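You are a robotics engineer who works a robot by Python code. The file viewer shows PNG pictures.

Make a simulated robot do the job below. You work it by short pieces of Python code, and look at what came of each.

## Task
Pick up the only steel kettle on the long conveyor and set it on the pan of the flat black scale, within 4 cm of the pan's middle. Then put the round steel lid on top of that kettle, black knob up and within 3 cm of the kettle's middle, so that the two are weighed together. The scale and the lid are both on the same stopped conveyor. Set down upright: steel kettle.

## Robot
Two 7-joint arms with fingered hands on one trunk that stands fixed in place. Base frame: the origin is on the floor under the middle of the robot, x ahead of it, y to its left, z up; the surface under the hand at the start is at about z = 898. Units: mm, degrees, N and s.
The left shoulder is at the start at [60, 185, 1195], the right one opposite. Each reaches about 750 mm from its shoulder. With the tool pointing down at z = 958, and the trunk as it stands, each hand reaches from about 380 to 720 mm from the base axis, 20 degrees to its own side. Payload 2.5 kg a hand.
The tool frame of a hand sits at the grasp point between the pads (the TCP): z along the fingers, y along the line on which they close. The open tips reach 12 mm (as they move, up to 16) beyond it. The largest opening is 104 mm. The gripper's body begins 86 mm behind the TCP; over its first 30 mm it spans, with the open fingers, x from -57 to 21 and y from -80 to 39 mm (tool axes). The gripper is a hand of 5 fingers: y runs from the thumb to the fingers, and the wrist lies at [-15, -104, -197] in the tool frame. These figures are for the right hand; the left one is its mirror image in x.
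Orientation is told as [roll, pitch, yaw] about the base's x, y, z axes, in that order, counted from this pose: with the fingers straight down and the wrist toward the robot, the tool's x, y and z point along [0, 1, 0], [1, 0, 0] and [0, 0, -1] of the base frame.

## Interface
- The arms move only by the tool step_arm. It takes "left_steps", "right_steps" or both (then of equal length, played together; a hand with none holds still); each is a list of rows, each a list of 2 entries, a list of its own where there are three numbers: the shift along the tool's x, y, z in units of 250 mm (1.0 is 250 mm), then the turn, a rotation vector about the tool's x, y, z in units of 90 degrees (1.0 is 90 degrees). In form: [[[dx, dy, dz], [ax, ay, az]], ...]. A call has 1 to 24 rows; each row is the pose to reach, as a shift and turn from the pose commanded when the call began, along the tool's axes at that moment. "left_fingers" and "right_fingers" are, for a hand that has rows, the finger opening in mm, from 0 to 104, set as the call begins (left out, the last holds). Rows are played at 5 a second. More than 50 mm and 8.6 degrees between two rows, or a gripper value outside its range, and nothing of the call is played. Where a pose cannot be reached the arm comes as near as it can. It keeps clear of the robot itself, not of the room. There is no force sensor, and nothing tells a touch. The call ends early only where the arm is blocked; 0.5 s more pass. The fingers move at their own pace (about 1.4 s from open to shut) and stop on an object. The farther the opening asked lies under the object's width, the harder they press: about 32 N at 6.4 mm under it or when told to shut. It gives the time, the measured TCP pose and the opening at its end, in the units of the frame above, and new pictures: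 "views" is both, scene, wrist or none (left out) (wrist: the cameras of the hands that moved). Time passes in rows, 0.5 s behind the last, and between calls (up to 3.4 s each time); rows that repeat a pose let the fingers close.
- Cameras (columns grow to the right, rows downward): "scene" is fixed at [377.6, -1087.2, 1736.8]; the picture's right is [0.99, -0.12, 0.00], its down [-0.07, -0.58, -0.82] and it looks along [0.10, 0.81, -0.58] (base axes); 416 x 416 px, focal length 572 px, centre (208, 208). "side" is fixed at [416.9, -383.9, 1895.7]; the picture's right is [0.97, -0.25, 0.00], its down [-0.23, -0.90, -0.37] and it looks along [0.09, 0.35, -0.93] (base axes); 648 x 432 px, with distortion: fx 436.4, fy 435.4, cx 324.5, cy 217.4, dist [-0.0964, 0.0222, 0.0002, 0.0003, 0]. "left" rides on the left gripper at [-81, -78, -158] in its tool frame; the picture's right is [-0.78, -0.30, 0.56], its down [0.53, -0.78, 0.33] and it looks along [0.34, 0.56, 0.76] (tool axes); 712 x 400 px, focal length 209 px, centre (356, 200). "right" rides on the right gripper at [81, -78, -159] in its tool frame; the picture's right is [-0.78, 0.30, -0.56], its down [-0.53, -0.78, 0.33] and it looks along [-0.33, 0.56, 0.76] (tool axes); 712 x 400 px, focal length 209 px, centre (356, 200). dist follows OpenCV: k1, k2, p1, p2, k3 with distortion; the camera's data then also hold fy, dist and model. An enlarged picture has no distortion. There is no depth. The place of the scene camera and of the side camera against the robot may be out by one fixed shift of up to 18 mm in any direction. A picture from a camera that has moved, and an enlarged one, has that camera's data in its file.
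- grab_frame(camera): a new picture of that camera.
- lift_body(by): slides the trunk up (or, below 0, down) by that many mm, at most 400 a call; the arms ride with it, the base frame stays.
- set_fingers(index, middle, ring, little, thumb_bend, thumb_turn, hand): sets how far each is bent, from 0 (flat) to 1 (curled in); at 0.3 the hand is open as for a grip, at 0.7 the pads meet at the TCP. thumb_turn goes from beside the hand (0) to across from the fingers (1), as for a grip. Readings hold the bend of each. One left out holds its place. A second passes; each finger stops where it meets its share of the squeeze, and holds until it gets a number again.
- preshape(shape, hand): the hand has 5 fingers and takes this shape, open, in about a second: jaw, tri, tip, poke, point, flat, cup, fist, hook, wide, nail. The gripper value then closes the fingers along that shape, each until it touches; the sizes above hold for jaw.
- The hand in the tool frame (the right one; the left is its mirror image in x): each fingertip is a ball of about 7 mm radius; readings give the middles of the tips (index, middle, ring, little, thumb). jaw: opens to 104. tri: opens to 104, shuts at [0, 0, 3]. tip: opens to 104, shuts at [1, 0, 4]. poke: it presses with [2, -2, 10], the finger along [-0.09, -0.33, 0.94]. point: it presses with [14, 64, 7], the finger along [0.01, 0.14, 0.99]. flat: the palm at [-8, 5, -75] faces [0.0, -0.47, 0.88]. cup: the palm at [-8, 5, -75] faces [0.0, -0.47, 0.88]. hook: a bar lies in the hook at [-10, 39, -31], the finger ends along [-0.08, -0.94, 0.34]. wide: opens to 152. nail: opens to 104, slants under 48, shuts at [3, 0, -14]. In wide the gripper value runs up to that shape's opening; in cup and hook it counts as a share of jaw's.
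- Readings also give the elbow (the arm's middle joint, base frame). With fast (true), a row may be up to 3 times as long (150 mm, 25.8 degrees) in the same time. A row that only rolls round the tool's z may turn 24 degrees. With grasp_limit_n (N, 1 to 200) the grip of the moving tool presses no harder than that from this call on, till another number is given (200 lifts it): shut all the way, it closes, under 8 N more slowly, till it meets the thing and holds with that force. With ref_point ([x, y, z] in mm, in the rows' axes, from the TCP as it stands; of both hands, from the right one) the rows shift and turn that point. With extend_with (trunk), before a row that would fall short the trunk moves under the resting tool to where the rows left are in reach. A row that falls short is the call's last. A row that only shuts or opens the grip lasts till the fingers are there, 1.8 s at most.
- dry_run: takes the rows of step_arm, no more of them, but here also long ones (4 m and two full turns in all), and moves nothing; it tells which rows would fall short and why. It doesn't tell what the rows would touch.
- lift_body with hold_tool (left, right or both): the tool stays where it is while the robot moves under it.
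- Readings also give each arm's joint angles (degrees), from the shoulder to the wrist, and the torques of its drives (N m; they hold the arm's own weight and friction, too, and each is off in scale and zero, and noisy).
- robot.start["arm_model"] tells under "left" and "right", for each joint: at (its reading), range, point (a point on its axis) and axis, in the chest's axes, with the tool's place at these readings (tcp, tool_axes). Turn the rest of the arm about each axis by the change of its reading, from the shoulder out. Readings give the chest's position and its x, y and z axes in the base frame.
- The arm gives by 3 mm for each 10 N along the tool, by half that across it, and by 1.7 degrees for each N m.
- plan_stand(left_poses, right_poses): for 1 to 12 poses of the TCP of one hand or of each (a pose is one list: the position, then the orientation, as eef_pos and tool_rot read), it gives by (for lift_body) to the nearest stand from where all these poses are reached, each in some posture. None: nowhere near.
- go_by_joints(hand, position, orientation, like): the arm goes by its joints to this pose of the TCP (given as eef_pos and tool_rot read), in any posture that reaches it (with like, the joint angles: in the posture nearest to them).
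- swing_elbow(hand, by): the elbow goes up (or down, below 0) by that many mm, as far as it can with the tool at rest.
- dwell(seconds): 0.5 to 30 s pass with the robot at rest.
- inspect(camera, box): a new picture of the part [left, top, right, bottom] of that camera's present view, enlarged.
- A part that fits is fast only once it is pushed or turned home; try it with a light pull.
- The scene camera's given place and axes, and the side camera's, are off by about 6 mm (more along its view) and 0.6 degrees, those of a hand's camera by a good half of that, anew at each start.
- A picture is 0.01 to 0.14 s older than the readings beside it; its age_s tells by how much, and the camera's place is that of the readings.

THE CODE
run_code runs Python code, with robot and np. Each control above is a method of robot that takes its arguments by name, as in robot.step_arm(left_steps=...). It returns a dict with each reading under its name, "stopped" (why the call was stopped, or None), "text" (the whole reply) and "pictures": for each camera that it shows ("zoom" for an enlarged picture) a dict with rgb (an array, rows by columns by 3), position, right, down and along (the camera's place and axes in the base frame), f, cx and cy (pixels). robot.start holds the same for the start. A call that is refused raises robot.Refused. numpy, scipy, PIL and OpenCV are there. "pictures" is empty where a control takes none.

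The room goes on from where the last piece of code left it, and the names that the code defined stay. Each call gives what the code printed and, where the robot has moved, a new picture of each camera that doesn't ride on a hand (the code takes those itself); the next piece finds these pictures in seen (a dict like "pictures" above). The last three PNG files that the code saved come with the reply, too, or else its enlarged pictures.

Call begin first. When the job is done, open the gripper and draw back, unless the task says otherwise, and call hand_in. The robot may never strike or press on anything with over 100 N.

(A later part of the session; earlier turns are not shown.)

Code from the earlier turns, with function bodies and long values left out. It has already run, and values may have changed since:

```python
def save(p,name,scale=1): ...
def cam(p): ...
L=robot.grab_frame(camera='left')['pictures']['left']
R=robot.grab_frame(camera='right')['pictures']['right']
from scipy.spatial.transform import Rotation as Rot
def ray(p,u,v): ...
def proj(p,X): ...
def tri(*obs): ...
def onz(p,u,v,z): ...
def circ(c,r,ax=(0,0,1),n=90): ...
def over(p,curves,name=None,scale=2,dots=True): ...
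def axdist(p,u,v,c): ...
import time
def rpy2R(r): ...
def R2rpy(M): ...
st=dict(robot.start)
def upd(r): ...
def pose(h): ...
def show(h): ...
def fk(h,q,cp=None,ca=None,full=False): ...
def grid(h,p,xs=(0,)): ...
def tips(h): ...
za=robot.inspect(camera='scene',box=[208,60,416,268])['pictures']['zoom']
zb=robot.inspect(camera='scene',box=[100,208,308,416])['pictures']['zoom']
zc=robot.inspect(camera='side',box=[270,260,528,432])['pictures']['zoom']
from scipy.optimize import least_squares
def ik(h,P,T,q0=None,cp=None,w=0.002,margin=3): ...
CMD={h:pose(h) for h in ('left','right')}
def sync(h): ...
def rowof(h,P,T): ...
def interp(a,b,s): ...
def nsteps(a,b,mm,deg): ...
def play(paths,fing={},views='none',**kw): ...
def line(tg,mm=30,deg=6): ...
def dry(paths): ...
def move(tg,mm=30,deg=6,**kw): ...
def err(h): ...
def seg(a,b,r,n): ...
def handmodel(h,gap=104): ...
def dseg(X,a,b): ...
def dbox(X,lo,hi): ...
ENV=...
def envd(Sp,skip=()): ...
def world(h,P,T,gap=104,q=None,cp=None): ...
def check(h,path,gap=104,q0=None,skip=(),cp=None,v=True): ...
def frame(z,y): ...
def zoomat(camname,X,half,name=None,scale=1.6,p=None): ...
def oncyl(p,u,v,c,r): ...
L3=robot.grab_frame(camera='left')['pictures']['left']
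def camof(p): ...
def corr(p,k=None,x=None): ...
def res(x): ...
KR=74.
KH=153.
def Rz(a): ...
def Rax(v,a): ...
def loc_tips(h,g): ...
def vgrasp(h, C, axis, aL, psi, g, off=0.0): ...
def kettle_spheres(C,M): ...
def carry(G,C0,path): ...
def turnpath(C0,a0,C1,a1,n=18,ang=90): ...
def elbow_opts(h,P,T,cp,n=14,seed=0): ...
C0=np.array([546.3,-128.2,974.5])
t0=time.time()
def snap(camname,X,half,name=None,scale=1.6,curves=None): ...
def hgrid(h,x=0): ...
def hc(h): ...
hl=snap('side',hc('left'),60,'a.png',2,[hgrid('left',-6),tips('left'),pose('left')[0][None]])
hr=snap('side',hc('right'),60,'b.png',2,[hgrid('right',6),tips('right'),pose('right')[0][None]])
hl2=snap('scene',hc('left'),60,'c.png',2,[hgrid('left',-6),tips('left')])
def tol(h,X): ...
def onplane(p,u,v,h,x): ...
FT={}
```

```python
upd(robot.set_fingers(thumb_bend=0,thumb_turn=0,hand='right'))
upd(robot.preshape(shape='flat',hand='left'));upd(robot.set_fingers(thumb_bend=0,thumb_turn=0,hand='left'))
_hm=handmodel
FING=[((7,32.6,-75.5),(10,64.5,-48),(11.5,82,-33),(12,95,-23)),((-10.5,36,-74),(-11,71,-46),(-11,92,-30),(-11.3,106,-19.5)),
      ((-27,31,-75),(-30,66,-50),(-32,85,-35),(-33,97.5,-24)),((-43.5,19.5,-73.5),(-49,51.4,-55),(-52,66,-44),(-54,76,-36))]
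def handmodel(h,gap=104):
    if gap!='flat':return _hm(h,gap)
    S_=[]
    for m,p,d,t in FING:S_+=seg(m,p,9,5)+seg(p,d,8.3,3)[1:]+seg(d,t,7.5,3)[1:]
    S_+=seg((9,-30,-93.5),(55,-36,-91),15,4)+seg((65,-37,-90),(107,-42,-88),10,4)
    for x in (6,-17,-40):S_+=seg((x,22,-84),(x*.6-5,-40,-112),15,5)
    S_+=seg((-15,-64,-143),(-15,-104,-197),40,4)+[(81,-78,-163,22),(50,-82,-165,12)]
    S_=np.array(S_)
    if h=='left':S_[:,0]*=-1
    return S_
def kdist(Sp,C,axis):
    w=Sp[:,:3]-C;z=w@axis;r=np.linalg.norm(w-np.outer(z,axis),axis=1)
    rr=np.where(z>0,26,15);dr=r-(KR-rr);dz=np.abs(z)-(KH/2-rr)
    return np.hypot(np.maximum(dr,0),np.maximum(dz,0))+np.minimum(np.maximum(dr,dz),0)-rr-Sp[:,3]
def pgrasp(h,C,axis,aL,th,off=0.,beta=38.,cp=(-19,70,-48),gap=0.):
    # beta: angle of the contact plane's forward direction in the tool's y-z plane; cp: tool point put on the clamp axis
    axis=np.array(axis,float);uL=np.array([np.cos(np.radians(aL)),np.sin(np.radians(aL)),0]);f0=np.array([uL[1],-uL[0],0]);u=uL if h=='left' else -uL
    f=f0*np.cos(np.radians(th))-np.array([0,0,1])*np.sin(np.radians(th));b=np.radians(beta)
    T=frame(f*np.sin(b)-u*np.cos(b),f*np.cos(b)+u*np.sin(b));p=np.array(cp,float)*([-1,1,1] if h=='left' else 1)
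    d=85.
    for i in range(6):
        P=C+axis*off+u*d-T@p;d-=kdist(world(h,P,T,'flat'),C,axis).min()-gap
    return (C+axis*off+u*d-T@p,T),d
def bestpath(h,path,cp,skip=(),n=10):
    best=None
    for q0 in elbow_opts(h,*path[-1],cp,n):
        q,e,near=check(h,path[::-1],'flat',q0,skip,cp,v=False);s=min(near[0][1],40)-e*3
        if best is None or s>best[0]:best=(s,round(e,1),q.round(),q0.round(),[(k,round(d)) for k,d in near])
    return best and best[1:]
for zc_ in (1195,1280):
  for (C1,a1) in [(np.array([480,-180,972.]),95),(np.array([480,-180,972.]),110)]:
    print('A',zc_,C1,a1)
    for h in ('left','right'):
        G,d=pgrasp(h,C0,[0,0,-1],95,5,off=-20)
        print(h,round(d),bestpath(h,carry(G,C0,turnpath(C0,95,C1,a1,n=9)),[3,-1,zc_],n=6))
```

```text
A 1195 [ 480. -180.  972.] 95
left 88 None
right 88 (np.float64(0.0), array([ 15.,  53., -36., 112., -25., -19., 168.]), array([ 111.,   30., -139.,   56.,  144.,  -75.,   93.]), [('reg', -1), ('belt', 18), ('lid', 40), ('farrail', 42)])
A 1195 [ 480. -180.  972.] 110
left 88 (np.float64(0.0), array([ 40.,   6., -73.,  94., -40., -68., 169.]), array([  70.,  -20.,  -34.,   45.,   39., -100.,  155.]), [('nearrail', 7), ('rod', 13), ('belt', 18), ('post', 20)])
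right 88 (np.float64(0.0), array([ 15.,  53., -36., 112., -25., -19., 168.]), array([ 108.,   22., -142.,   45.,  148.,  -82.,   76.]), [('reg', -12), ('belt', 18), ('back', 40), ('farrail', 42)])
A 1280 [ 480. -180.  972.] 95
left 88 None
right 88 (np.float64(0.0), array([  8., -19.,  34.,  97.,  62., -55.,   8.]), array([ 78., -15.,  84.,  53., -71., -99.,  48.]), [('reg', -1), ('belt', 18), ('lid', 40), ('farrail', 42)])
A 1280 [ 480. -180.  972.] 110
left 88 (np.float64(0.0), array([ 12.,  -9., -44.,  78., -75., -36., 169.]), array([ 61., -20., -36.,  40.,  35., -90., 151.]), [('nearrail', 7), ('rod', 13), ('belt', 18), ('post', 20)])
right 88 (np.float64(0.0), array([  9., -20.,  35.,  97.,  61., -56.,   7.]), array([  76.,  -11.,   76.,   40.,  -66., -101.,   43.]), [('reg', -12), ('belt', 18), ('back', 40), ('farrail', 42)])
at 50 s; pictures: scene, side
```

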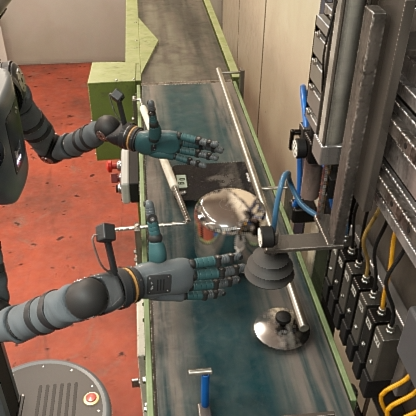

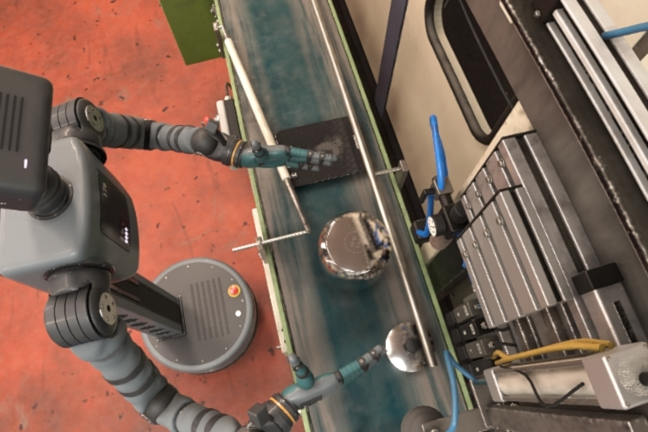

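```python
TIPB=np.array([0,.05,.1,.15,.2,.3,.4])
TIPS=np.array([[(12,95,-23),(-11.3,106,-19.5),(-33,97.5,-24),(-54,76,-36)],[(11.3,90,-18),(-11.2,99,-13.3),(-32.6,92,-19),(-54,73,-33)],[(9.8,83.7,-11.8),(-10.6,93.3,-8.6),(-31,86,-13.7),(-52,70.7,-29)],
 [(9.5,78.8,-7),(-11,85,-2.9),(-30,79.5,-9.4),(-51.6,67.3,-26)],[(7.5,71,-2.4),(-10,76,.8),(-28.7,73,-5),(-49,62,-23)],[(6,59,3),(-11,59,4),(-28,60,0),(-43,57,-19)],[(6.4,46.6,3.6),(-11.4,45.5,4.1),(-28,46,.1),(-41.5,46,-14)]])
def tipat(i,b):return np.array([np.interp(b,TIPB,TIPS[:,i,k]) for k in range(3)])
_cache={}
def handmodel(h,gap=104):
    if not isinstance(gap,(str,tuple)):return _hm(h,gap)
    if (h,gap) in _cache:return _cache[h,gap]
    bs=(0,0,0,0) if gap=='flat' else gap;S_=[]
    for i,(m,p,d,t) in enumerate(FING):
        t2=tipat(i,bs[i]);dl=t2-np.array(t);p=np.array(p)+.2*dl;d=np.array(d)+.58*dl
        S_+=seg(m,p,9,4)+seg(p,d,8.3,3)[1:]+seg(d,t2,7.2,3)[1:]
    S_+=seg((9,-30,-93.5),(55,-36,-91),15,3)+seg((65,-37,-90),(107,-42,-88),10,3)
    for x in (6,-17,-40):S_+=seg((x,22,-84),(x*.6-5,-40,-112),15,5)
    S_+=seg((-15,-64,-143),(-15,-104,-197),40,4)+[(81,-78,-163,22),(50,-82,-165,12)]
    S_=np.array(S_)
    if h=='left':S_[:,0]*=-1
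    _cache[h,gap]=S_;return S_
ENV['cup']=('s',(546,-478,1185),(546,-478,1260),43)
def fgrasp(h,C,uL,th,beta,b=.08,xc=-17,shift=np.zeros(3)):
    # fingertip clamp; uL = clamp axis (unit, to the left hand)
    f0=np.cross(uL,[0,0,1.]);f0/=np.linalg.norm(f0);up=np.cross(f0,uL);u=uL if h=='left' else -uL
    f=f0*np.cos(np.radians(th))-up*np.sin(np.radians(th));bt=np.radians(beta)
    T=frame(f*np.sin(bt)-u*np.cos(bt),f*np.cos(bt)+u*np.sin(bt))
    p=(tipat(0,b)+tipat(1,b)+tipat(2,b))/3;p[0]=xc
    if h=='left':p[0]*=-1
    return C+shift+u*(KR+7)-T@p,T
def az(a,el=0):return np.array([np.cos(np.radians(a))*np.cos(np.radians(el)),np.sin(np.radians(a))*np.cos(np.radians(el)),np.sin(np.radians(el))])
def quick(h,path,gap=(.08,)*4):
    out=[];rch=[]
    for P,T in path:
        d=envd(world(h,P,T,gap));k=min(d,key=d.get);out.append((round(d[k]),k))
        W=P+T@[15 if h=='left' else -15,-104,-197];rch.append(W)
    return min(out),np.array(rch)
SH={'left':np.array([60,185.]),'right':np.array([60,-185.])}
rg=np.random.default_rng(1);res_=[]
t0=time.time()
for it in range(2500):
    C1=np.array([rg.uniform(445,500),rg.uniform(-250,-150),972]);a1=rg.uniform(70,110);beta=rg.uniform(15,30);thA=rg.uniform(0,15);thB=rg.uniform(5,30);roll=rg.uniform(0,15)
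    C2=np.array([rg.uniform(450,500),rg.uniform(-220,-135),974.5]);a2=rg.uniform(80,110)
    sc=[];info=[]
    for h in ('left','right'):
        G=fgrasp(h,C0,az(95),thA,beta,shift=np.array([0,0,25.]));pA=carry(G,C0,[(C0,np.eye(3)),(C1,Rz(a1-95)@Rax(az(95),90))])
        G=fgrasp(h,C1,az(a1,roll),thB,beta);pB=carry(G,C1,[(C1,np.eye(3)),(C2,Rz(a2-a1)@Rax(az(a1),90)@Rax(az(a1-90),-roll))])
        for p in (pA,pB):
            d,W=quick(h,p);rr=np.linalg.norm(W[1,:2]-SH[h]);sc+=[d[0],(515-rr)*.7];info.append((d,round(rr),W[0].round().tolist()))
    res_.append((min(sc),C1[:2].round(),round(a1),round(beta),round(thA),round(thB),round(roll),C2[:2].round(),round(a2),info))
    if time.time()-t0>50:break
res_.sort(key=lambda x:-x[0]);print(it)
for x in res_[:8]:print(x)
```

```text
2499
(10, array([ 457., -199.]), 95, 24, 6, 9, 2, array([ 472., -177.]), 96, [((10, 'nearrail'), 482, [283.0, 21.0, 1028.0]), ((23, 'post'), 475, [196.0, -52.0, 1022.0]), ((26, 'hose2'), 499, [312.0, -321.0, 1028.0]), ((25, 'hose2'), 499, [226.0, -393.0, 1008.0])])
(9, array([ 458., -215.]), 94, 26, 6, 6, 13, array([ 466., -148.]), 100, [((9, 'nearrail'), 498, [280.0, 12.0, 1026.0]), ((12, 'nearrail'), 441, [197.0, -80.0, 1038.0]), ((24, 'cup'), 498, [309.0, -312.0, 1026.0]), ((11, 'side'), 477, [217.0, -396.0, 963.0])])
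(np.float64(8.99192179946816), array([ 452., -215.]), 89, 24, 5, 8, 11, array([ 457., -170.]), 104, [((9, 'nearrail'), 502, [282.0, 20.0, 1024.0]), ((29, 'nearrail'), 432, [207.0, -49.0, 1040.0]), ((20, 'cup'), 482, [312.0, -320.0, 1024.0]), ((17, 'belt'), 495, [199.0, -384.0, 977.0])])
(8, array([ 447., -220.]), 95, 24, 4, 15, 5, array([ 454., -165.]), 96, [((8, 'nearrail'), 476, [282.0, 21.0, 1020.0]), ((26, 'nearrail'), 476, [192.0, -77.0, 1056.0]), ((16, 'cup'), 491, [312.0, -321.0, 1020.0]), ((28, 'reg'), 502, [222.0, -418.0, 1025.0])])
(8, array([ 456., -164.]), 93, 16, 3, 9, 11, array([ 488., -147.]), 84, [((8, 'nearrail'), 451, [293.0, 55.0, 1015.0]), ((8, 'rod'), 503, [213.0, 19.0, 1047.0]), ((36, 'cup'), 481, [329.0, -352.0, 1015.0]), ((16, 'side'), 476, [231.0, -382.0, 970.0])])
(8, array([ 475., -187.]), 88, 19, 3, 7, 7, array([ 498., -138.]), 86, [((8, 'nearrail'), 498, [288.0, 43.0, 1016.0]), ((9, 'rod'), 501, [243.0, 10.0, 1025.0]), ((20, 'cup'), 490, [322.0, -341.0, 1016.0]), ((22, 'belt'), 477, [227.0, -372.0, 981.0])])
(7, array([ 456., -165.]), 92, 28, 4, 8, 7, array([ 464., -204.]), 92, [((7, 'nearrail'), 480, [277.0, 1.0, 1020.0]), ((7, 'post'), 497, [198.0, -26.0, 1029.0]), ((33, 'reg'), 465, [304.0, -302.0, 1020.0]), ((22, 'belt'), 478, [206.0, -328.0, 991.0])])
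(np.float64(6.705955614490222), array([ 463., -180.]), 87, 15, 8, 18, 10, array([ 451., -144.]), 94, [((13, 'nearrail'), 504, [297.0, 58.0, 1036.0]), ((10, 'nearrail'), 466, [252.0, 24.0, 1081.0]), ((10, 'cup'), 497, [333.0, -355.0, 1036.0]), ((22, 'belt'), 505, [227.0, -384.0, 1008.0])])
at 50 s; pictures: none, as the robot has not moved
```

```python
upd(robot.lift_body(by=80));sync('left');sync('right')
for h in ('left','right'):
    upd(robot.set_fingers(index=.095,middle=.105,ring=.11,little=.26,hand=h))
upd(robot.dwell(seconds=.5))
for h in ('left','right'):show(h);print(st[h+'_fingertips']);sync(h)
H2=('left','right');BETA=24
def both(C,uL,th,shift=np.zeros(3),open_=0,beta=None):
    out={}
    for h in H2:
        P,T=fgrasp(h,C,uL,th,beta or BETA,b=.1,shift=shift);out[h]=(P+(uL if h=='left' else -uL)*open_,T)
    return out
C1=np.array([460,-199,972.]);aA=92
GA=both(C0,az(aA),7,np.array([0,0,28.]))
def dry2(paths):
    t=dry(paths);print('\n'.join(l for l in t.split('\n') if 'fingertips' not in l))
lift=[(C0+[0,0,0],np.eye(3)),(C0+[0,0,25],np.eye(3)),(C1+[0,0,40],np.eye(3))]
turn=[(C1+[0,0,40],Rax(az(aA),a)) for a in np.linspace(10,90,9)]+[(C1,Rax(az(aA),90))]
pathsA={h:carry(GA[h],C0,lift+turn) for h in H2}
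dry2(pathsA)
for h in H2:print(h,[quick(h,[x],(.1,.1,.1,.26))[0] for x in pathsA[h]])
GB=both(C1,az(92,6),12);C2=np.array([472,-172,974.5])
turnB=[(C1,np.eye(3))]+[(C1+(C2-C1)*s+[0,0,35],Rz(4*s)@Rax(az(92),90*s)@Rax(az(2),-6*s)) for s in np.linspace(0,1,10)]
turnB+=[(C2,turnB[-1][1])]
pathsB={h:carry(GB[h],C1,turnB) for h in H2}
dry2(pathsB)
for h in H2:print(h,[quick(h,[x],(.1,.1,.1,.1))[0] for x in pathsB[h]])
```

```text
left pos [454.2, 1.1, 1157.3] rot [-82.0, 0.0, 19.5] gap 163.5 bend [0.09, 0.1, 0.11, 0.26, 0.07, 0.0] 
  q [11.1, 27.1, -24.9, 131.7, 18.6, -42.6, 99.6] tau [6.64, 1.18, 3.09, 4.66, -0.43, 1.01, -0.16] elbow [121.4, 302.8, 1035.8] stopped None chest [2.8, -1.2, 1274.5]
[[-9.8, 85.5, -13.1], [11.2, 92.7, -6.8], [29.5, 85.4, -12.2], [48.0, 59.3, -21.3], [-107.7, -43.9, -87.5]]
right pos [440.4, -291.6, 1153.7] rot [74.4, 0.1, -19.2] gap 165.7 bend [0.08, 0.09, 0.1, 0.26, 0.03, 0.0] 
  q [4.0, 30.6, 39.1, 107.8, 87.4, -75.6, 35.6] tau [4.84, 7.33, 1.68, 3.42, 0.57, 0.84, -0.18] elbow [90.9, -334.0, 1049.6] stopped None chest [2.8, -1.2, 1274.5]
[[10.5, 86.7, -14.6], [-11.0, 93.0, -8.1], [-30.6, 86.6, -11.9], [-47.9, 58.4, -19.3], [107.2, -44.4, -88.0]]
every row is in reach
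left [(16, 'nearrail'), (40, 'nearrail'), (63, 'post'), (78, 'post'), (86, 'nearrail'), (87, 'nearrail'), (86, 'nearrail'), (85, 'nearrail'), (84, 'nearrail'), (68, 'reg'), (38, 'reg'), (13, 'reg'), (13, 'reg')]
right [(69, 'belt'), (92, 'reg'), (105, 'side'), (114, 'belt'), (119, 'belt'), (119, 'belt'), (119, 'belt'), (92, 'cup'), (55, 'hose2'), (20, 'hose2'), (10, 'hose2'), (4, 'hose2'), (25, 'hose2')]
every row is in reach
left [(23, 'post'), (52, 'post'), (59, 'rod'), (62, 'rod'), (64, 'rod'), (65, 'nearrail'), (64, 'nearrail'), (61, 'nearrail'), (58, 'nearrail'), (55, 'nearrail'), (44, 'reg'), (29, 'nearrail')]
right [(26, 'belt'), (61, 'belt'), (68, 'belt'), (76, 'belt'), (84, 'belt'), (91, 'belt'), (94, 'belt'), (60, 'hose2'), (35, 'hose2'), (39, 'hose2'), (2, 'hose2'), (22, 'hose2')]
at 54 s; pictures: scene, side
```

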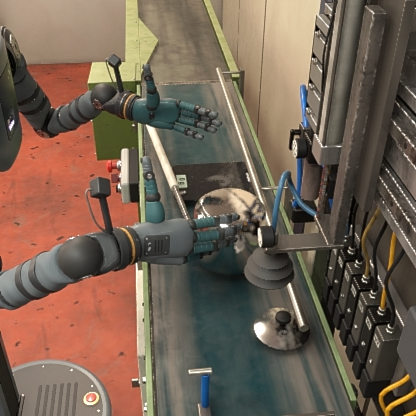

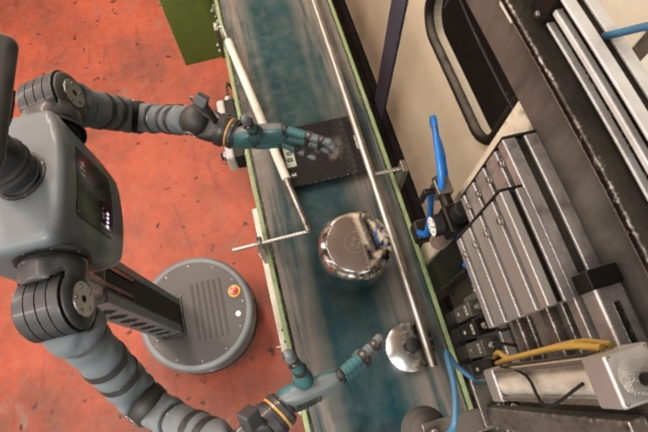

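```python
for h in H2:
    upd(robot.preshape(shape='flat',hand=h));upd(robot.set_fingers(index=.1,middle=.105,ring=.11,little=.26,hand=h))
for h in H2:print(st[h+'_bend'],st[h+'_fingertips'])
def dens(p,n=20):
    p=np.array(p,float);return np.vstack([np.linspace(p[i],p[i+1],n) for i in range(len(p)-1)])
hz=[(820,865),(890,850),(915,800),(918,720),(905,610),(888,520),(868,455),(900,505),(950,555),(1005,595)]
hl3=dens([(1188,512),(1230,495),(1258,475),(1262,455),(1245,438),(1200,428),(1150,428),(1110,438)])
ha=dens([(262,680),(268,600),(282,520),(300,465),(320,448),(328,490),(350,550),(385,595),(432,618)])
for i,(u,v) in enumerate(hz):
    half=hl3[:75] if i<=6 else hl3[50:]
    b=min((tri((corr(zc),u/2,v/2),(corr(L3),a/2,b_/2)) for a,b_ in half),key=lambda x:x[1][0])
    half=ha[:80] if i<=6 else ha[70:]
    b2=min((tri((corr(zc),u/2,v/2),(corr(za),a/2,b_/2)) for a,b_ in half),key=lambda x:x[1][0]);print(b,b2)
print('lever',tri((corr(za),332/2,355/2),(corr(R),700/2,108/2),(corr(L),930/2,128/2)),tri((corr(za),338/2,288/2),(corr(L),912/2,68/2)))
print('gauge2',tri((corr(za),208/2,706/2),(corr(R),1047/2,423/2),(corr(L3),1216/2,538/2)))
print('cup',tri((corr(zc),760/2,835/2),(corr(zb),677/2,265/2),(corr(L3),1100/2,540/2)))
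```

```text
[0.1, 0.1, 0.11, 0.26, 0.33, 0.05] [[-8.9, 85.0, -13.5], [11.2, 91.3, -8.5], [31.0, 85.3, -11.5], [47.7, 59.7, -19.9], [-40.0, 56.5, -47.9]]
[0.1, 0.1, 0.11, 0.27, 0.73, 0.06] [[8.9, 85.5, -14.0], [-9.6, 92.5, -7.4], [-31.0, 84.9, -11.2], [-48.5, 58.7, -19.8], [40.6, 56.8, -47.5]]
(array([ 547. , -475.2, 1252.8]), [0.3, 0.3]) (array([ 547. , -475.6, 1251. ]), [0.0, 0.0])
(array([ 552.1, -467.6, 1311.4]), [0.2, 0.2]) (array([ 551.6, -466.9, 1315.1]), [0.1, 0.1])
(array([ 559.7, -457.2, 1321.1]), [0.0, 0.0]) (array([ 558.5, -456.6, 1325.7]), [0.1, 0.1])
(array([ 566.8, -440.7, 1321.2]), [0.0, 0.0]) (array([ 567.1, -440.9, 1319.5]), [0.1, 0.1])
(array([ 566.9, -419.2, 1318.1]), [6.8, 6.8]) (array([ 576.1, -417.1, 1306.1]), [0.5, 0.5])
(array([ 565.4, -400.7, 1315.5]), [12.8, 12.8]) (array([ 582.9, -395.8, 1292.5]), [1.0, 1.0])
(array([ 563.1, -386.2, 1313.2]), [16.5, 16.5]) (array([ 587.2, -378.9, 1281.5]), [0.3, 0.3])
(array([ 593.9, -393.5, 1273.5]), [0.1, 0.1]) (array([ 604. , -394.4, 1237.7]), [0.1, 0.1])
(array([ 601. , -409. , 1277.9]), [0.2, 0.2]) (array([ 615.2, -411.1, 1231.8]), [0.1, 0.1])
(array([ 619.1, -424.2, 1253. ]), [0.8, 0.8]) (array([ 624. , -424.9, 1235. ]), [1.6, 1.6])
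lever (array([ 664.4, -118.9, 1169.2]), [0.5, 3.5, 3.3]) (array([ 665.4, -116. , 1205.4]), [1.5, 1.5])
gauge2 (array([ 524.8, -494.8, 1256.3]), [0.6, 1.0, 1.2])
cup (array([ 549. , -475.7, 1175.1]), [1.5, 4.2, 5.0])
at 58 s; pictures: scene, side
```

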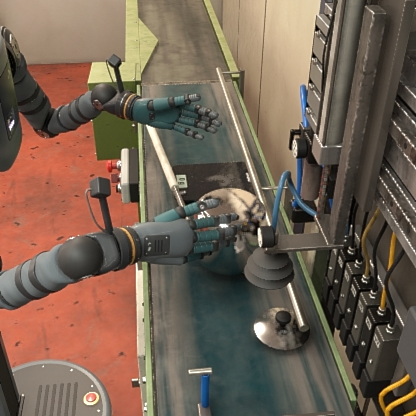

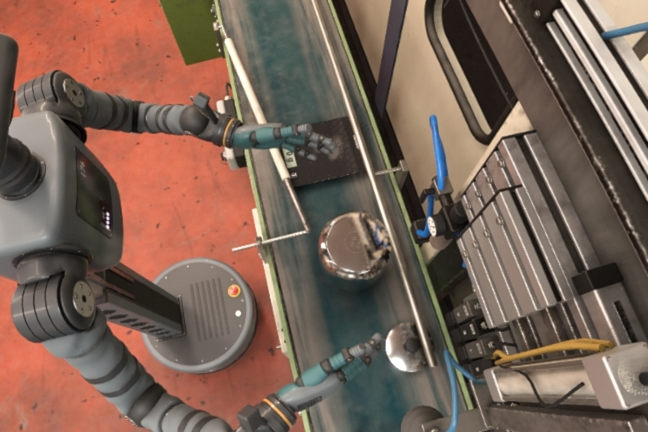

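```python
HP=[(547,-475,1252),(552,-467,1313),(567,-441,1320),(583,-396,1292),(589,-378,1270),(604,-394,1238),(624,-425,1235)]
for k in ('hose2','hose3'):ENV.pop(k,None)
for i in range(6):ENV['hs%d'%i]=('s',HP[i],HP[i+1],8)
ENV['reg']=('b',(652,-210,1070),(760,-105,1255))
_cache.clear()
def handmodel(h,gap=104):
    if not isinstance(gap,(str,tuple)):return _hm(h,gap)
    if (h,gap) in _cache:return _cache[h,gap]
    bs=(0,0,0,0) if gap=='flat' else gap;S_=[]
    for i,(m,p,d,t) in enumerate(FING):
        t2=tipat(i,bs[i]);dl=t2-np.array(t);p=np.array(p)+.2*dl;d=np.array(d)+.58*dl
        S_+=seg(m,p,9,4)+seg(p,d,8.3,3)[1:]+seg(d,t2,7.2,3)[1:]
    S_+=seg((9,-30,-93.5),(22,11,-72),14,4)+seg((26,24,-62),(33,38,-53),10,2)+[(41,57,-47,8)]
    for x in (6,-17,-40):S_+=seg((x,22,-84),(x*.6-5,-40,-112),15,5)
    S_+=seg((-15,-64,-143),(-15,-104,-197),40,4)+[(81,-78,-163,22),(50,-82,-165,12)]
    S_=np.array(S_)
    if h=='left':S_[:,0]*=-1
    _cache[h,gap]=S_;return S_
BS=(.1,.1,.11,.26)
def liftprof(phi,m=10):
    p=np.radians(phi);d=max(67*np.cos(p)+69*np.sin(p)+6,50*np.cos(p)+48*np.sin(p)+26,76.5*np.cos(p)+52*np.sin(p));return d+m
C1=np.array([460,-190,972.])
turn=[(np.array([*C1[:2],898+liftprof(a)]),Rax(az(aA),a)) for a in np.linspace(10,90,9)]+[(C1,Rax(az(aA),90))]
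pathsA={h:carry(GA[h],C0,lift+turn) for h in H2}
for h in H2:print(h,[quick(h,[x],BS)[0] for x in pathsA[h]])
pre=both(C0,az(aA),7,np.array([0,0,28.]),open_=25)
hi={h:(pre[h][0]+[-20,0,60]+(az(aA)*20 if h=='left' else -az(aA)*20),pre[h][1]) for h in H2}
def chk(paths,C=None,axis=None,bs=None):
    for h,p in paths.items():
        g=bs or BS;q,e,near=check(h,p,g)
        if C is not None:print('   kettle',round(min(kdist(world(h,*x,g),C,np.array(axis,float)).min() for x in p),1))
pa=line(hi);chk(pa,C0,[0,0,-1]);dry2(pa)
play(pa)
pa=line(pre,mm=15);chk(pa,C0,[0,0,-1]);dry2(pa)
play(pa)
for h in H2:show(h);print(err(h))
```

```text
left [(16, 'nearrail'), (40, 'nearrail'), (63, 'post'), (57, 'post'), (73, 'nearrail'), (78, 'nearrail'), (80, 'nearrail'), (79, 'nearrail'), (76, 'nearrail'), (71, 'nearrail'), (63, 'nearrail'), (53, 'nearrail'), (47, 'nearrail')]
right [(69, 'belt'), (94, 'belt'), (105, 'side'), (94, 'belt'), (108, 'belt'), (115, 'belt'), (117, 'belt'), (99, 'cup'), (71, 'hs3'), (39, 'hs3'), (33, 'hs4'), (27, 'hs4'), (33, 'hs4')]
left ikerr 0.0 q [ -2.   6. -29. 120.  -4. -32. 101.] [('nearrail', 72), ('sleeve', 89), ('rod', 90), ('post', 114)]
   kettle 49.3
right ikerr 0.0 q [ -2.  11.  30. 110.  80. -63.  34.] [('cup', 106), ('reg', 115), ('hs4', 126), ('hs3', 126)]
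   kettle 48.0
every row is in reach
left ikerr 0.0 q [ -2.   2. -29. 104.  -5. -18. 100.] [('nearrail', 17), ('rod', 43), ('post', 57), ('sleeve', 60)]
   kettle 23.6
right ikerr 0.0 q [ -1.   7.  26.  98.  83. -58.  20.] [('belt', 69), ('side', 80), ('farrail', 83), ('lid', 85)]
   kettle 23.6
every row is in reach
left pos [472.8, -69.9, 1029.1] rot [-87.1, 6.2, 25.9] gap 39.4 bend [0.1, 0.1, 0.11, 0.26, 0.33, 0.05] 
  q [-2.1, 2.4, -28.9, 104.5, -4.5, -17.4, 98.8] tau [6.26, -2.75, 0.85, 5.75, -0.42, 1.05, -0.23] elbow [68.2, 187.9, 1006.8] stopped None chest [2.4, -2.0, 1274.8]
(array([1.4, 0.9, 0.5]), array([ 0.1, -0.2, -0.3]))
right pos [474.2, -191.8, 1027.8] rot [86.7, 6.0, -22.0] gap 39.9 bend [0.1, 0.1, 0.11, 0.27, 0.73, 0.06] 
  q [-3.7, 12.5, 20.8, 99.0, 87.3, -51.9, 20.2] tau [4.2, 3.15, 1.07, 5.13, 0.54, 0.4, -0.16] elbow [63.3, -248.8, 1014.1] stopped None chest [2.4, -2.0, 1274.8]
(array([-1.4, -1.1, -0.8]), array([-0.6, -0.2,  0.2]))
at 61 s; pictures: scene, side
```

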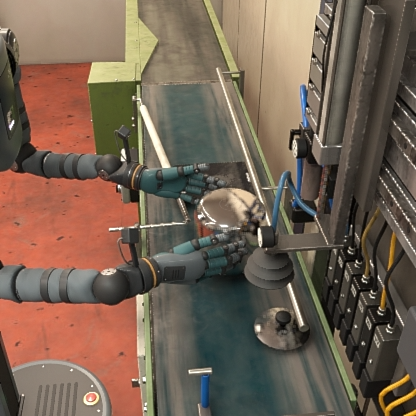

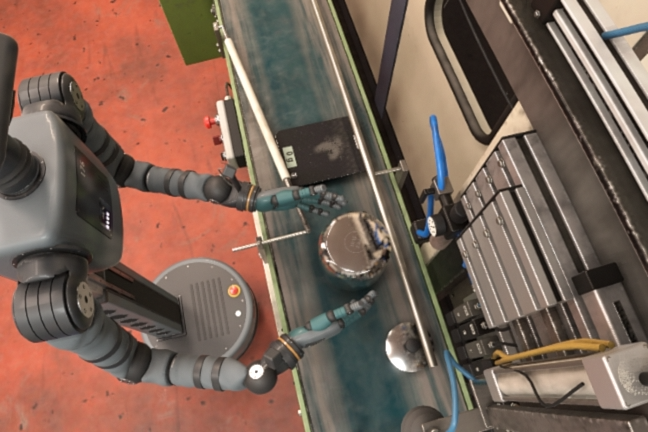

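```python
dry2(pathsA)
for h in H2:
    q=np.array(st[h+'_joint angles'])
    for x in pathsA[h]:
        q,e=ik(h,*x,q);print(h,q.round(),round(e,1))
def kcur(C,M):
    ax=M[:,2];return [circ(C-ax*76.5,58,ax),circ(C+ax*76.5,50,ax),circ(C-ax*61,74,ax,40),circ(C+ax*50,74,ax,40),(C+M@[128,0,67])[None]]
M0=np.c_[az(60),np.cross([0,0,-1.],az(60)),[0,0,-1.]]
a=snap('side',C0,65,'a.png',2,kcur(C0,M0))
b=snap('left',C0,90,'b.png',1.6,kcur(C0,M0));c_=snap('right',C0,90,'c.png',1.6,kcur(C0,M0))
```

```text
every row is in reach
left [ -2.  -4. -29. 101.  -8. -17.  98.] 0.0
left [ -1.  -4. -30. 105.  -8. -23.  97.] 0.0
left [-21. -18. -38. 110. -27. -19.  93.] 0.0
left [-17. -18. -38. 114. -21. -34.  93.] 0.0
left [ -8. -20. -39. 117. -19. -55.  99.] 0.0
left [  5. -20. -38. 117. -14. -74. 107.] 0.0
left [ 17. -20. -35. 113.  -5. -88. 115.] 0.0
left [ 28. -20. -31. 105.   4. -96. 121.] 0.0
left [  36.  -20.  -26.   95.   13. -101.  125.] 0.0
left [  44.  -20.  -21.   83.   20. -103.  127.] 0.0
left [  51.  -20.  -17.   67.   26. -103.  128.] 0.0
left [ 61. -20. -13.  46.  32. -99. 126.] 0.0
left [ 60. -20. -14.  45.  32. -98. 125.] 0.0
right [ -4.  10.  18. 101.  83. -49.  23.] 0.0
right [ -4.  11.  18. 106.  80. -50.  30.] 0.0
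right [-20.  17.  34. 113.  98. -58.  24.] 0.0
right [-20.  23.  30. 117.  88. -56.  41.] 0.0
right [-16.  33.  27. 120.  81. -60.  63.] 0.0
right [ -9.  42.  23. 119.  78. -67.  79.] 0.0
right [  3.  50.  14. 114.  80. -74.  90.] 0.0
right [ 17.  54.   2. 106.  82. -81.  97.] 0.0
right [ 33.  53. -10.  96.  83. -90. 101.] 0.0
right [ 45.  48. -20.  83.  82. -98. 101.] 0.0
right [  55.   42.  -27.   67.   79. -105.  100.] 0.0
right [  66.   34.  -34.   44.   75. -109.   93.] 0.0
right [  65.   34.  -34.   44.   75. -108.   92.] 0.0
at 61 s; pictures: scene, side, a.png, b.png, c.png
```

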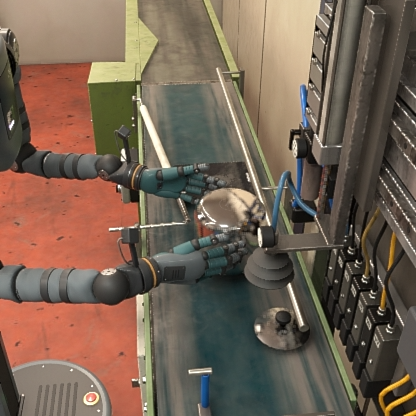

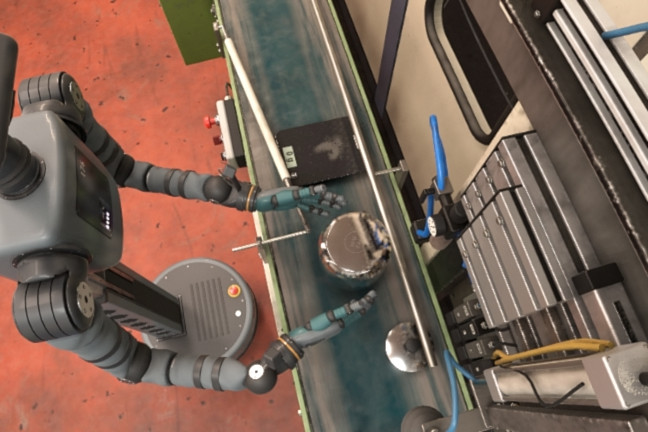

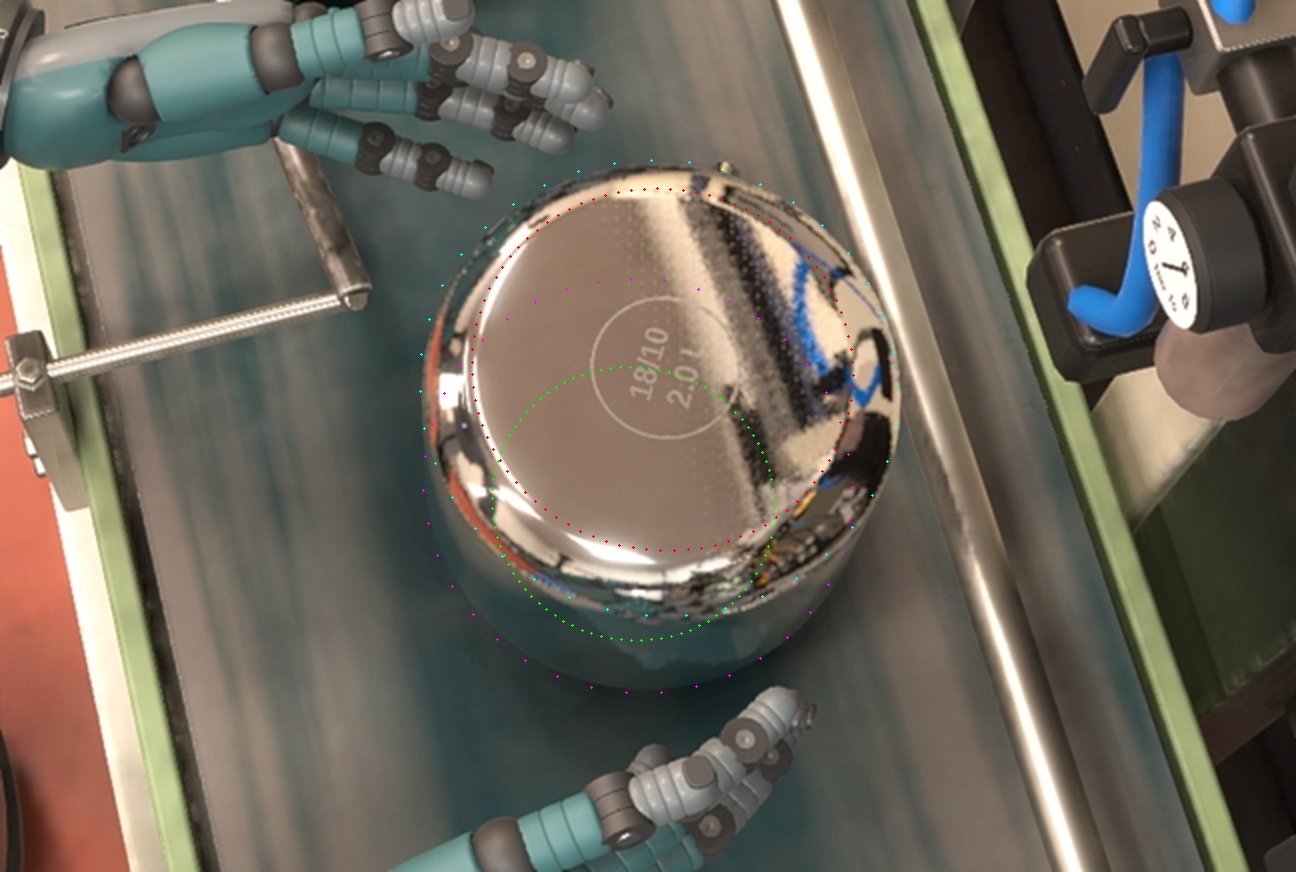

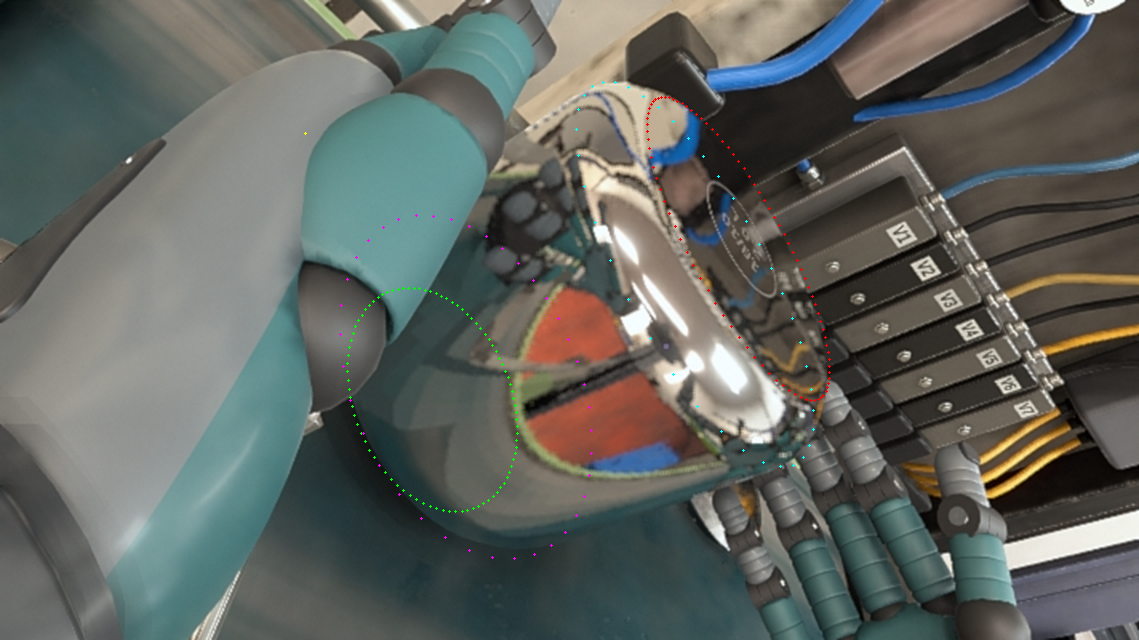

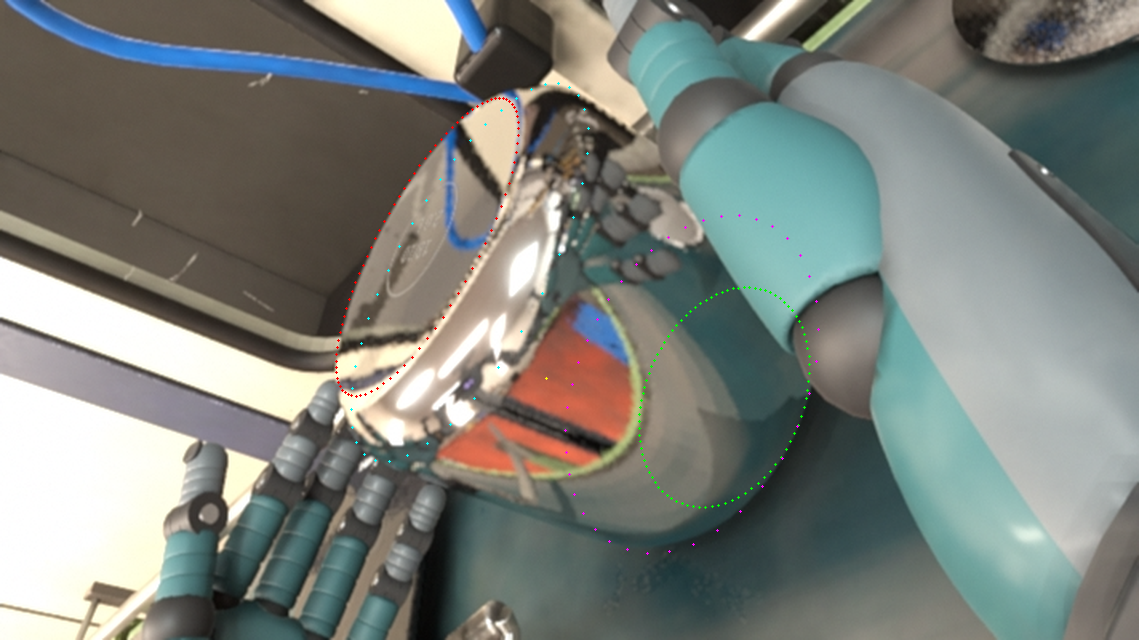

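```python
upd(robot.swing_elbow(hand='left',by=45));show('left');print(err('left'))
def status(C=None,axis=None,uL=None):
    for h in H2:
        P,T=pose(h);Pc,Tc=CMD[h];ft=np.array(st[h+'_fingertips'])[:4];pc=ft[:3].mean(0)
        d=(P+T@pc)-(Pc+Tc@pc);m=-ft[:,1]*np.sin(np.radians(BETA))+ft[:,2]*np.cos(np.radians(BETA))
        s=f"{h[0]} tipdefl {d.round(1)} tcp {err(h)[0]} rot {err(h)[1]} m {m.round(1)} bend {st[h+'_bend'][:4]} tau {st[h+'_joint torques']}"
        if C is not None:
            w=P+ft@T.T-C;ax=np.array(axis,float);s+=f" gap {(np.linalg.norm(w-np.outer(w@ax,ax),axis=1)-81).round(1)}"
        print(s)
SHA=np.array([0,0,27.])
for o in (8,2,-2,-6):
    move(both(C0,az(aA),7,SHA,open_=o),mm=5);print('open',o);status(C0,[0,0,1])
```

```text
left pos [472.6, -70.7, 1028.5] rot [-87.0, 6.2, 26.0] gap 39.4 bend [0.1, 0.1, 0.11, 0.26, 0.33, 0.05] 
  q [21.6, 25.3, -62.6, 104.7, -46.3, -35.8, 171.4] tau [7.19, -0.2, 3.71, 5.33, -0.86, 0.19, -0.24] elbow [163.9, 284.6, 1045.8] stopped None chest [3.7, -0.3, 1275.6]
(array([ 1.2,  0.1, -0.1]), array([ 0.2, -0.1, -0.2]))
open 8
l tipdefl [ 1.3 -0.8  0.4] tcp [ 1.  -0.4  0.1] rot [ 0.2 -0.1 -0.4] m [-46.9 -44.9 -45.2 -42.5] bend [0.1, 0.1, 0.11, 0.26] tau [7.68, -1.54, 2.9, 5.52, -0.83, 0.17, -0.22] gap [8.  6.2 6.5 9.5]
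r tipdefl [ 0.1 -0.3  1.4] tcp [-0.  -0.2  0.8] rot [-0.6 -0.1  0.1] m [-47.6 -44.4 -44.8 -42. ] bend [0.1, 0.1, 0.11, 0.27] tau [4.77, 2.61, 1.03, 5.23, 0.5, 0.47, -0.21] gap [ 9.6  6.9  7.3 10.9]
open 2
l tipdefl [ 2.5 -1.7 -0.7] tcp [ 2.2 -1.4 -1. ] rot [ 0.1 -0.2 -0.3] m [-46.9 -44.9 -45.2 -42.5] bend [0.1, 0.1, 0.11, 0.26] tau [7.47, -1.51, 2.77, 5.31, -0.83, 0.27, -0.16] gap [ 1.1 -0.6 -0.5  2.5]
r tipdefl [0.6 0.  1.1] tcp [0.5 0.1 0.4] rot [-0.6 -0.2  0.1] m [-47.6 -44.4 -44.8 -42. ] bend [0.1, 0.1, 0.11, 0.27] tau [4.37, 2.7, 0.87, 4.93, 0.57, 0.34, -0.24] gap [3.3 0.7 1.  4.9]
open -2
l tipdefl [ 2.5  1.6 -1.8] tcp [ 2.4  1.6 -2. ] rot [ 0.2 -0.  -0.1] m [-47.  -45.2 -47.3 -42.5] bend [0.1, 0.09, 0.11, 0.26] tau [7.6, -2.6, 2.18, 5.84, -0.75, 0.61, -0.22] gap [ 0.5 -0.8  0.8  1.7]
r tipdefl [-0.1 -1.5  0.9] tcp [-0.1 -1.2  0.2] rot [-0.6 -0.2 -0.1] m [-46.9 -45.  -46.3 -42. ] bend [0.1, 0.1, 0.1, 0.27] tau [3.86, 1.92, 0.24, 5.39, 0.64, 0.0, -0.24] gap [ 0.1 -1.2  0.1  2.8]
open -6
l tipdefl [ 1.7  3.3 -0.5] tcp [ 2.1  2.5 -1. ] rot [ 0.4 -0.1  0.5] m [-48.  -46.5 -46.9 -42.5] bend [0.09, 0.1, 0.11, 0.26] tau [7.04, -4.01, 1.01, 6.4, -0.67, 1.31, -0.22] gap [-1.  -1.9 -1.8 -0.4]
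r tipdefl [ 1.1 -3.6  1.7] tcp [ 1.5 -2.6  0.8] rot [-0.8 -0.2 -0.6] m [-46.9 -44.3 -48.2 -42. ] bend [0.09, 0.1, 0.11, 0.27] tau [4.11, 1.04, -1.83, 5.71, 0.74, -0.83, -0.15] gap [-1.8 -3.8  0.1  0.4]
at 66 s; pictures: scene, side
```

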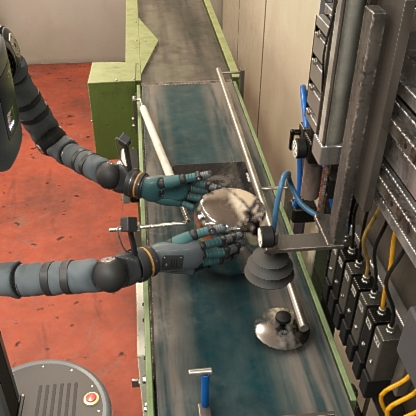

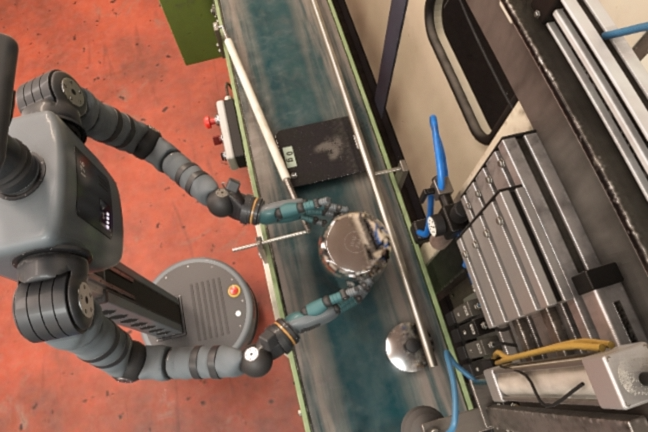

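```python
move(both(C0,az(aA),7,SHA,open_=8),mm=5)
upd(robot.swing_elbow(hand='left',by=-27));show('left');status(C0,[0,0,1])
GA=both(C0,az(aA),7,SHA,open_=-20)
def pathA(phi):
    s=np.clip(phi/80,0,1);xy=np.array([500,-172.])*(1-s)+C1[:2]*s
    return np.array([*xy,max(898+liftprof(phi),1000 if phi<30 else 0)]),Rax(az(aA),phi)
lift=[(C0,np.eye(3)),(C0+[0,0,25],np.eye(3))]
turn=[pathA(a) for a in range(0,91,10)]+[(C1,Rax(az(aA),90))]
pathsA={h:carry(GA[h],C0,lift+turn) for h in H2}
dry2(pathsA)
for h in H2:
    q=np.array(st[h+'_joint angles'])
    for x in pathsA[h]:
        q,e=ik(h,*x,q);print(h,q.round(),round(e,1),quick(h,[x],BS)[0])
```

```text
left pos [473.1, -87.6, 1027.2] rot [-87.2, 6.2, 25.8] gap 39.2 bend [0.09, 0.1, 0.11, 0.26, 0.33, 0.05] 
  q [0.5, 2.7, -33.3, 102.2, -17.8, -18.2, 113.3] tau [5.71, -2.55, 1.02, 5.7, -0.51, 1.04, -0.18] elbow [78.0, 188.5, 1005.3] stopped None chest [2.7, -1.8, 1274.4]
l tipdefl [ 1.5 -0.2 -0.1] tcp [ 1.1  0.2 -0.4] rot [ 0.  -0.2 -0.4] m [-47.2 -45.7 -46.1 -42.5] bend [0.09, 0.1, 0.11, 0.26] tau [5.71, -2.55, 1.02, 5.7, -0.51, 1.04, -0.18] gap [8.9 7.7 7.9 9.8]
r tipdefl [ 2.1 -2.5  1.4] tcp [ 2.1 -2.2  0.9] rot [-0.3 -0.2 -0.1] m [-46.7 -45.6 -46.4 -42. ] bend [0.09, 0.1, 0.11, 0.27] tau [5.09, 2.62, 0.67, 4.72, 0.55, 0.41, -0.26] gap [11.1 10.5 11.  12.1]
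every row is in reach
left [  1.  -4. -33.  98. -22. -18. 112.] 0.0 (15, 'nearrail')
left [  2.  -3. -35. 103. -20. -24. 112.] 0.0 (39, 'nearrail')
left [ -8. -12. -38. 104. -32. -22. 110.] 0.0 (53, 'rod')
left [ -3. -12. -41. 109. -24. -40. 109.] 0.0 (66, 'nearrail')
left [  3. -16. -39. 111. -17. -56. 108.] 0.0 (74, 'nearrail')
left [ 11. -20. -36. 110. -12. -72. 110.] 0.0 (82, 'nearrail')
left [ 22. -20. -34. 106.  -3. -85. 117.] 0.0 (86, 'nearrail')
left [ 31. -20. -31.  99.   6. -93. 123.] 0.0 (88, 'nearrail')
left [ 39. -20. -28.  90.  14. -98. 127.] 0.0 (87, 'nearrail')
left [  47.  -20.  -25.   78.   22. -100.  130.] 0.0 (83, 'nearrail')
left [ 54. -20. -22.  64.  30. -99. 131.] 0.0 (76, 'reg')
left [ 65. -20. -21.  40.  39. -94. 128.] 0.0 (48, 'reg')
left [ 64. -20. -21.  39.  39. -93. 127.] 0.0 (48, 'reg')
right [ -6.  11.  13. 103.  82. -44.  24.] 0.0 (68, 'belt')
right [ -5.  12.  13. 108.  78. -45.  32.] 0.0 (93, 'belt')
right [-14.  16.  22. 112.  90. -49.  27.] 0.0 (94, 'belt')
right [-13.  24.  20. 117.  78. -51.  50.] 0.0 (101, 'belt')
right [ -8.  31.  18. 119.  72. -58.  69.] 0.0 (107, 'belt')
right [  0.  38.  15. 118.  70. -68.  84.] 0.0 (114, 'belt')
right [ 11.  43.   8. 114.  72. -78.  93.] 0.0 (116, 'belt')
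right [ 23.  45.   0. 107.  74. -86. 100.] 0.0 (108, 'hs3')
right [ 34.  45.  -8.  97.  76. -94. 103.] 0.0 (75, 'hs3')
right [  44.   42.  -15.   85.   76. -102.  104.] 0.0 (52, 'hs3')
right [  52.   38.  -21.   71.   75. -107.  103.] 0.0 (50, 'hs4')
right [  62.   32.  -28.   50.   71. -111.   98.] 0.0 (36, 'hs3')
right [  61.   31.  -28.   49.   71. -110.   97.] 0.0 (41, 'hs4')
at 68 s; pictures: scene, side
```

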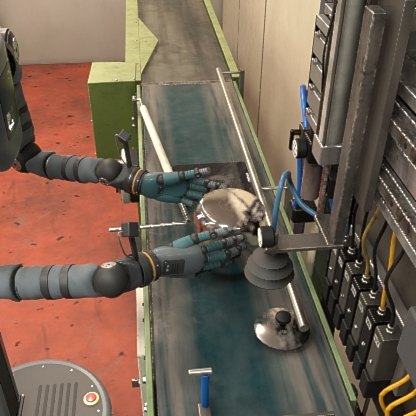

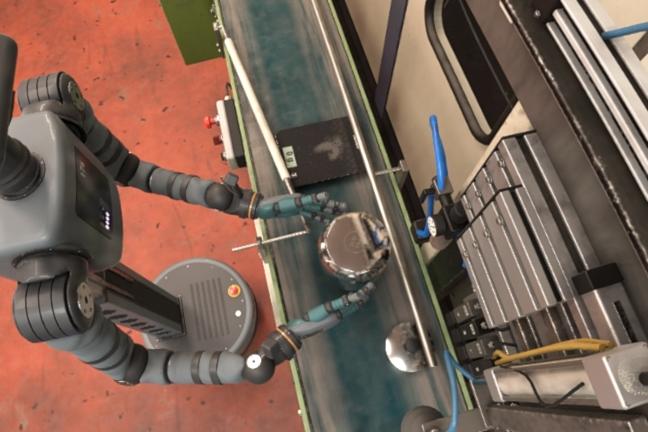

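```python
upd(robot.swing_elbow(hand='left',by=13));show('left')
def taus(n=3):
    a={h:[] for h in H2}
    for i in range(n):
        upd(robot.dwell(seconds=.5))
        for h in H2:a[h].append(st[h+'_joint torques'])
    return {h:np.mean(a[h],0) for h in H2}
def force(h,dt):
    P,T,pts,axs=fk(h,st[h+'_joint angles'],full=True);pc=P+T@np.array(st[h+'_fingertips'])[:3].mean(0)
    J=np.cross(axs,pc-pts)/1000;return np.linalg.lstsq(J,dt,rcond=None)[0].round(1)
move(both(C0,az(aA),7,SHA,open_=4),mm=5);t0_=taus()
for o in (-6,-11,-16):
    move(both(C0,az(aA),7,SHA,open_=o),mm=3);t=taus(2);print('open',o,[force(h,t[h]-t0_[h]) for h in H2]);status(C0,[0,0,1])
show('left');show('right')
```

```text
left pos [474.5, -86.9, 1028.4] rot [-87.1, 6.2, 26.0] gap 39.2 bend [0.09, 0.1, 0.11, 0.26, 0.33, 0.05] 
  q [8.8, 12.8, -45.7, 102.2, -38.9, -25.0, 146.9] tau [6.59, -1.59, 1.98, 5.57, -0.65, 0.63, -0.16] elbow [117.5, 231.6, 1014.0] stopped None chest [3.3, -1.1, 1274.7]
open -6 [array([ 1. , -6.5, -0.8]), array([-3.1,  5.2,  0.2])]
l tipdefl [0.7 1.6 0.6] tcp [ 1.   0.9 -0.1] rot [ 0.5 -0.2  0.4] m [-50.5 -48.5 -48.6 -43.1] bend [0.07, 0.09, 0.1, 0.25] tau [6.9, -2.83, 0.18, 5.9, -0.39, 1.35, -0.13] gap [-0.2 -1.5 -1.7 -0.4]
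r tipdefl [-0.2 -6.2  0.7] tcp [ 0.6 -4.6  0. ] rot [-0.6 -0.2 -1.1] m [-45.7 -42.6 -44.2 -42. ] bend [0.11, 0.12, 0.12, 0.27] tau [4.16, 1.55, -1.57, 5.89, 0.79, -0.85, -0.09] gap [-0.3 -3.  -1.3  2.9]
open -11 [array([  2.2, -10.6,  -0.3]), array([-1.1,  8.6,  1. ])]
l tipdefl [ 1.1  6.6 -1. ] tcp [ 2.4  4.6 -1.5] rot [0.7 0.2 1.4] m [-50.3 -47.8 -47.4 -41.7] bend [0.07, 0.08, 0.1, 0.26] tau [7.23, -5.23, -1.68, 6.51, -0.1, 2.27, -0.17] gap [-0.4 -2.1 -2.9 -2.2]
r tipdefl [ 1.  -8.  -0.4] tcp [ 2.3 -5.4 -1.3] rot [-0.8 -0.2 -1.8] m [-47.6 -44.9 -47.  -44.9] bend [0.07, 0.1, 0.11, 0.22] tau [5.14, 0.69, -2.99, 6.24, 1.17, -1.69, -0.14] gap [-1.7 -3.6 -1.8  1.3]
open -16 [array([  0.1, -15.6,  -0.4]), array([-3.1, 14.6,  0.5])]
l tipdefl [ 2.  11.7 -2.3] tcp [ 4.   8.6 -2.6] rot [0.9 0.3 2.3] m [-44.9 -44.1 -46.2 -45.9] bend [0.1, 0.1, 0.1, 0.21] tau [6.6, -7.1, -4.63, 7.27, 0.0, 3.71, -0.36] gap [-5.8 -5.4 -4.1  0.4]
r tipdefl [  0.4 -14.9   3. ] tcp [  2.6 -10.4   1.1] rot [-1.5 -0.5 -3. ] m [-47.9 -44.1 -45.1 -40.9] bend [0.08, 0.1, 0.11, 0.27] tau [3.33, -2.12, -6.75, 5.87, 1.38, -3.59, -0.05] gap [ 0.1 -2.6 -1.5  0.3]
left pos [476.9, -103.2, 1025.0] rot [-86.2, 6.3, 28.6] gap 34.0 bend [0.1, 0.1, 0.1, 0.21, 0.33, 0.05] 
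  q [8.2, 7.5, -45.8, 99.7, -43.0, -27.8, 146.4] tau [6.6, -7.1, -4.63, 7.27, 0.0, 3.71, -0.36] elbow [112.3, 210.1, 1011.6] stopped None chest [4.7, -1.2, 1275.6]
right pos [476.8, -160.1, 1028.7] rot [86.0, 5.3, -25.3] gap 40.3 bend [0.08, 0.1, 0.11, 0.27, 0.73, 0.06] 
  q [-6.9, 10.5, 14.7, 104.9, 80.7, -42.6, 24.7] tau [3.33, -2.12, -6.75, 5.87, 1.38, -3.59, -0.05] elbow [45.8, -237.2, 1009.7] stopped None chest [4.7, -1.2, 1275.6]
at 78 s; pictures: scene, side
```

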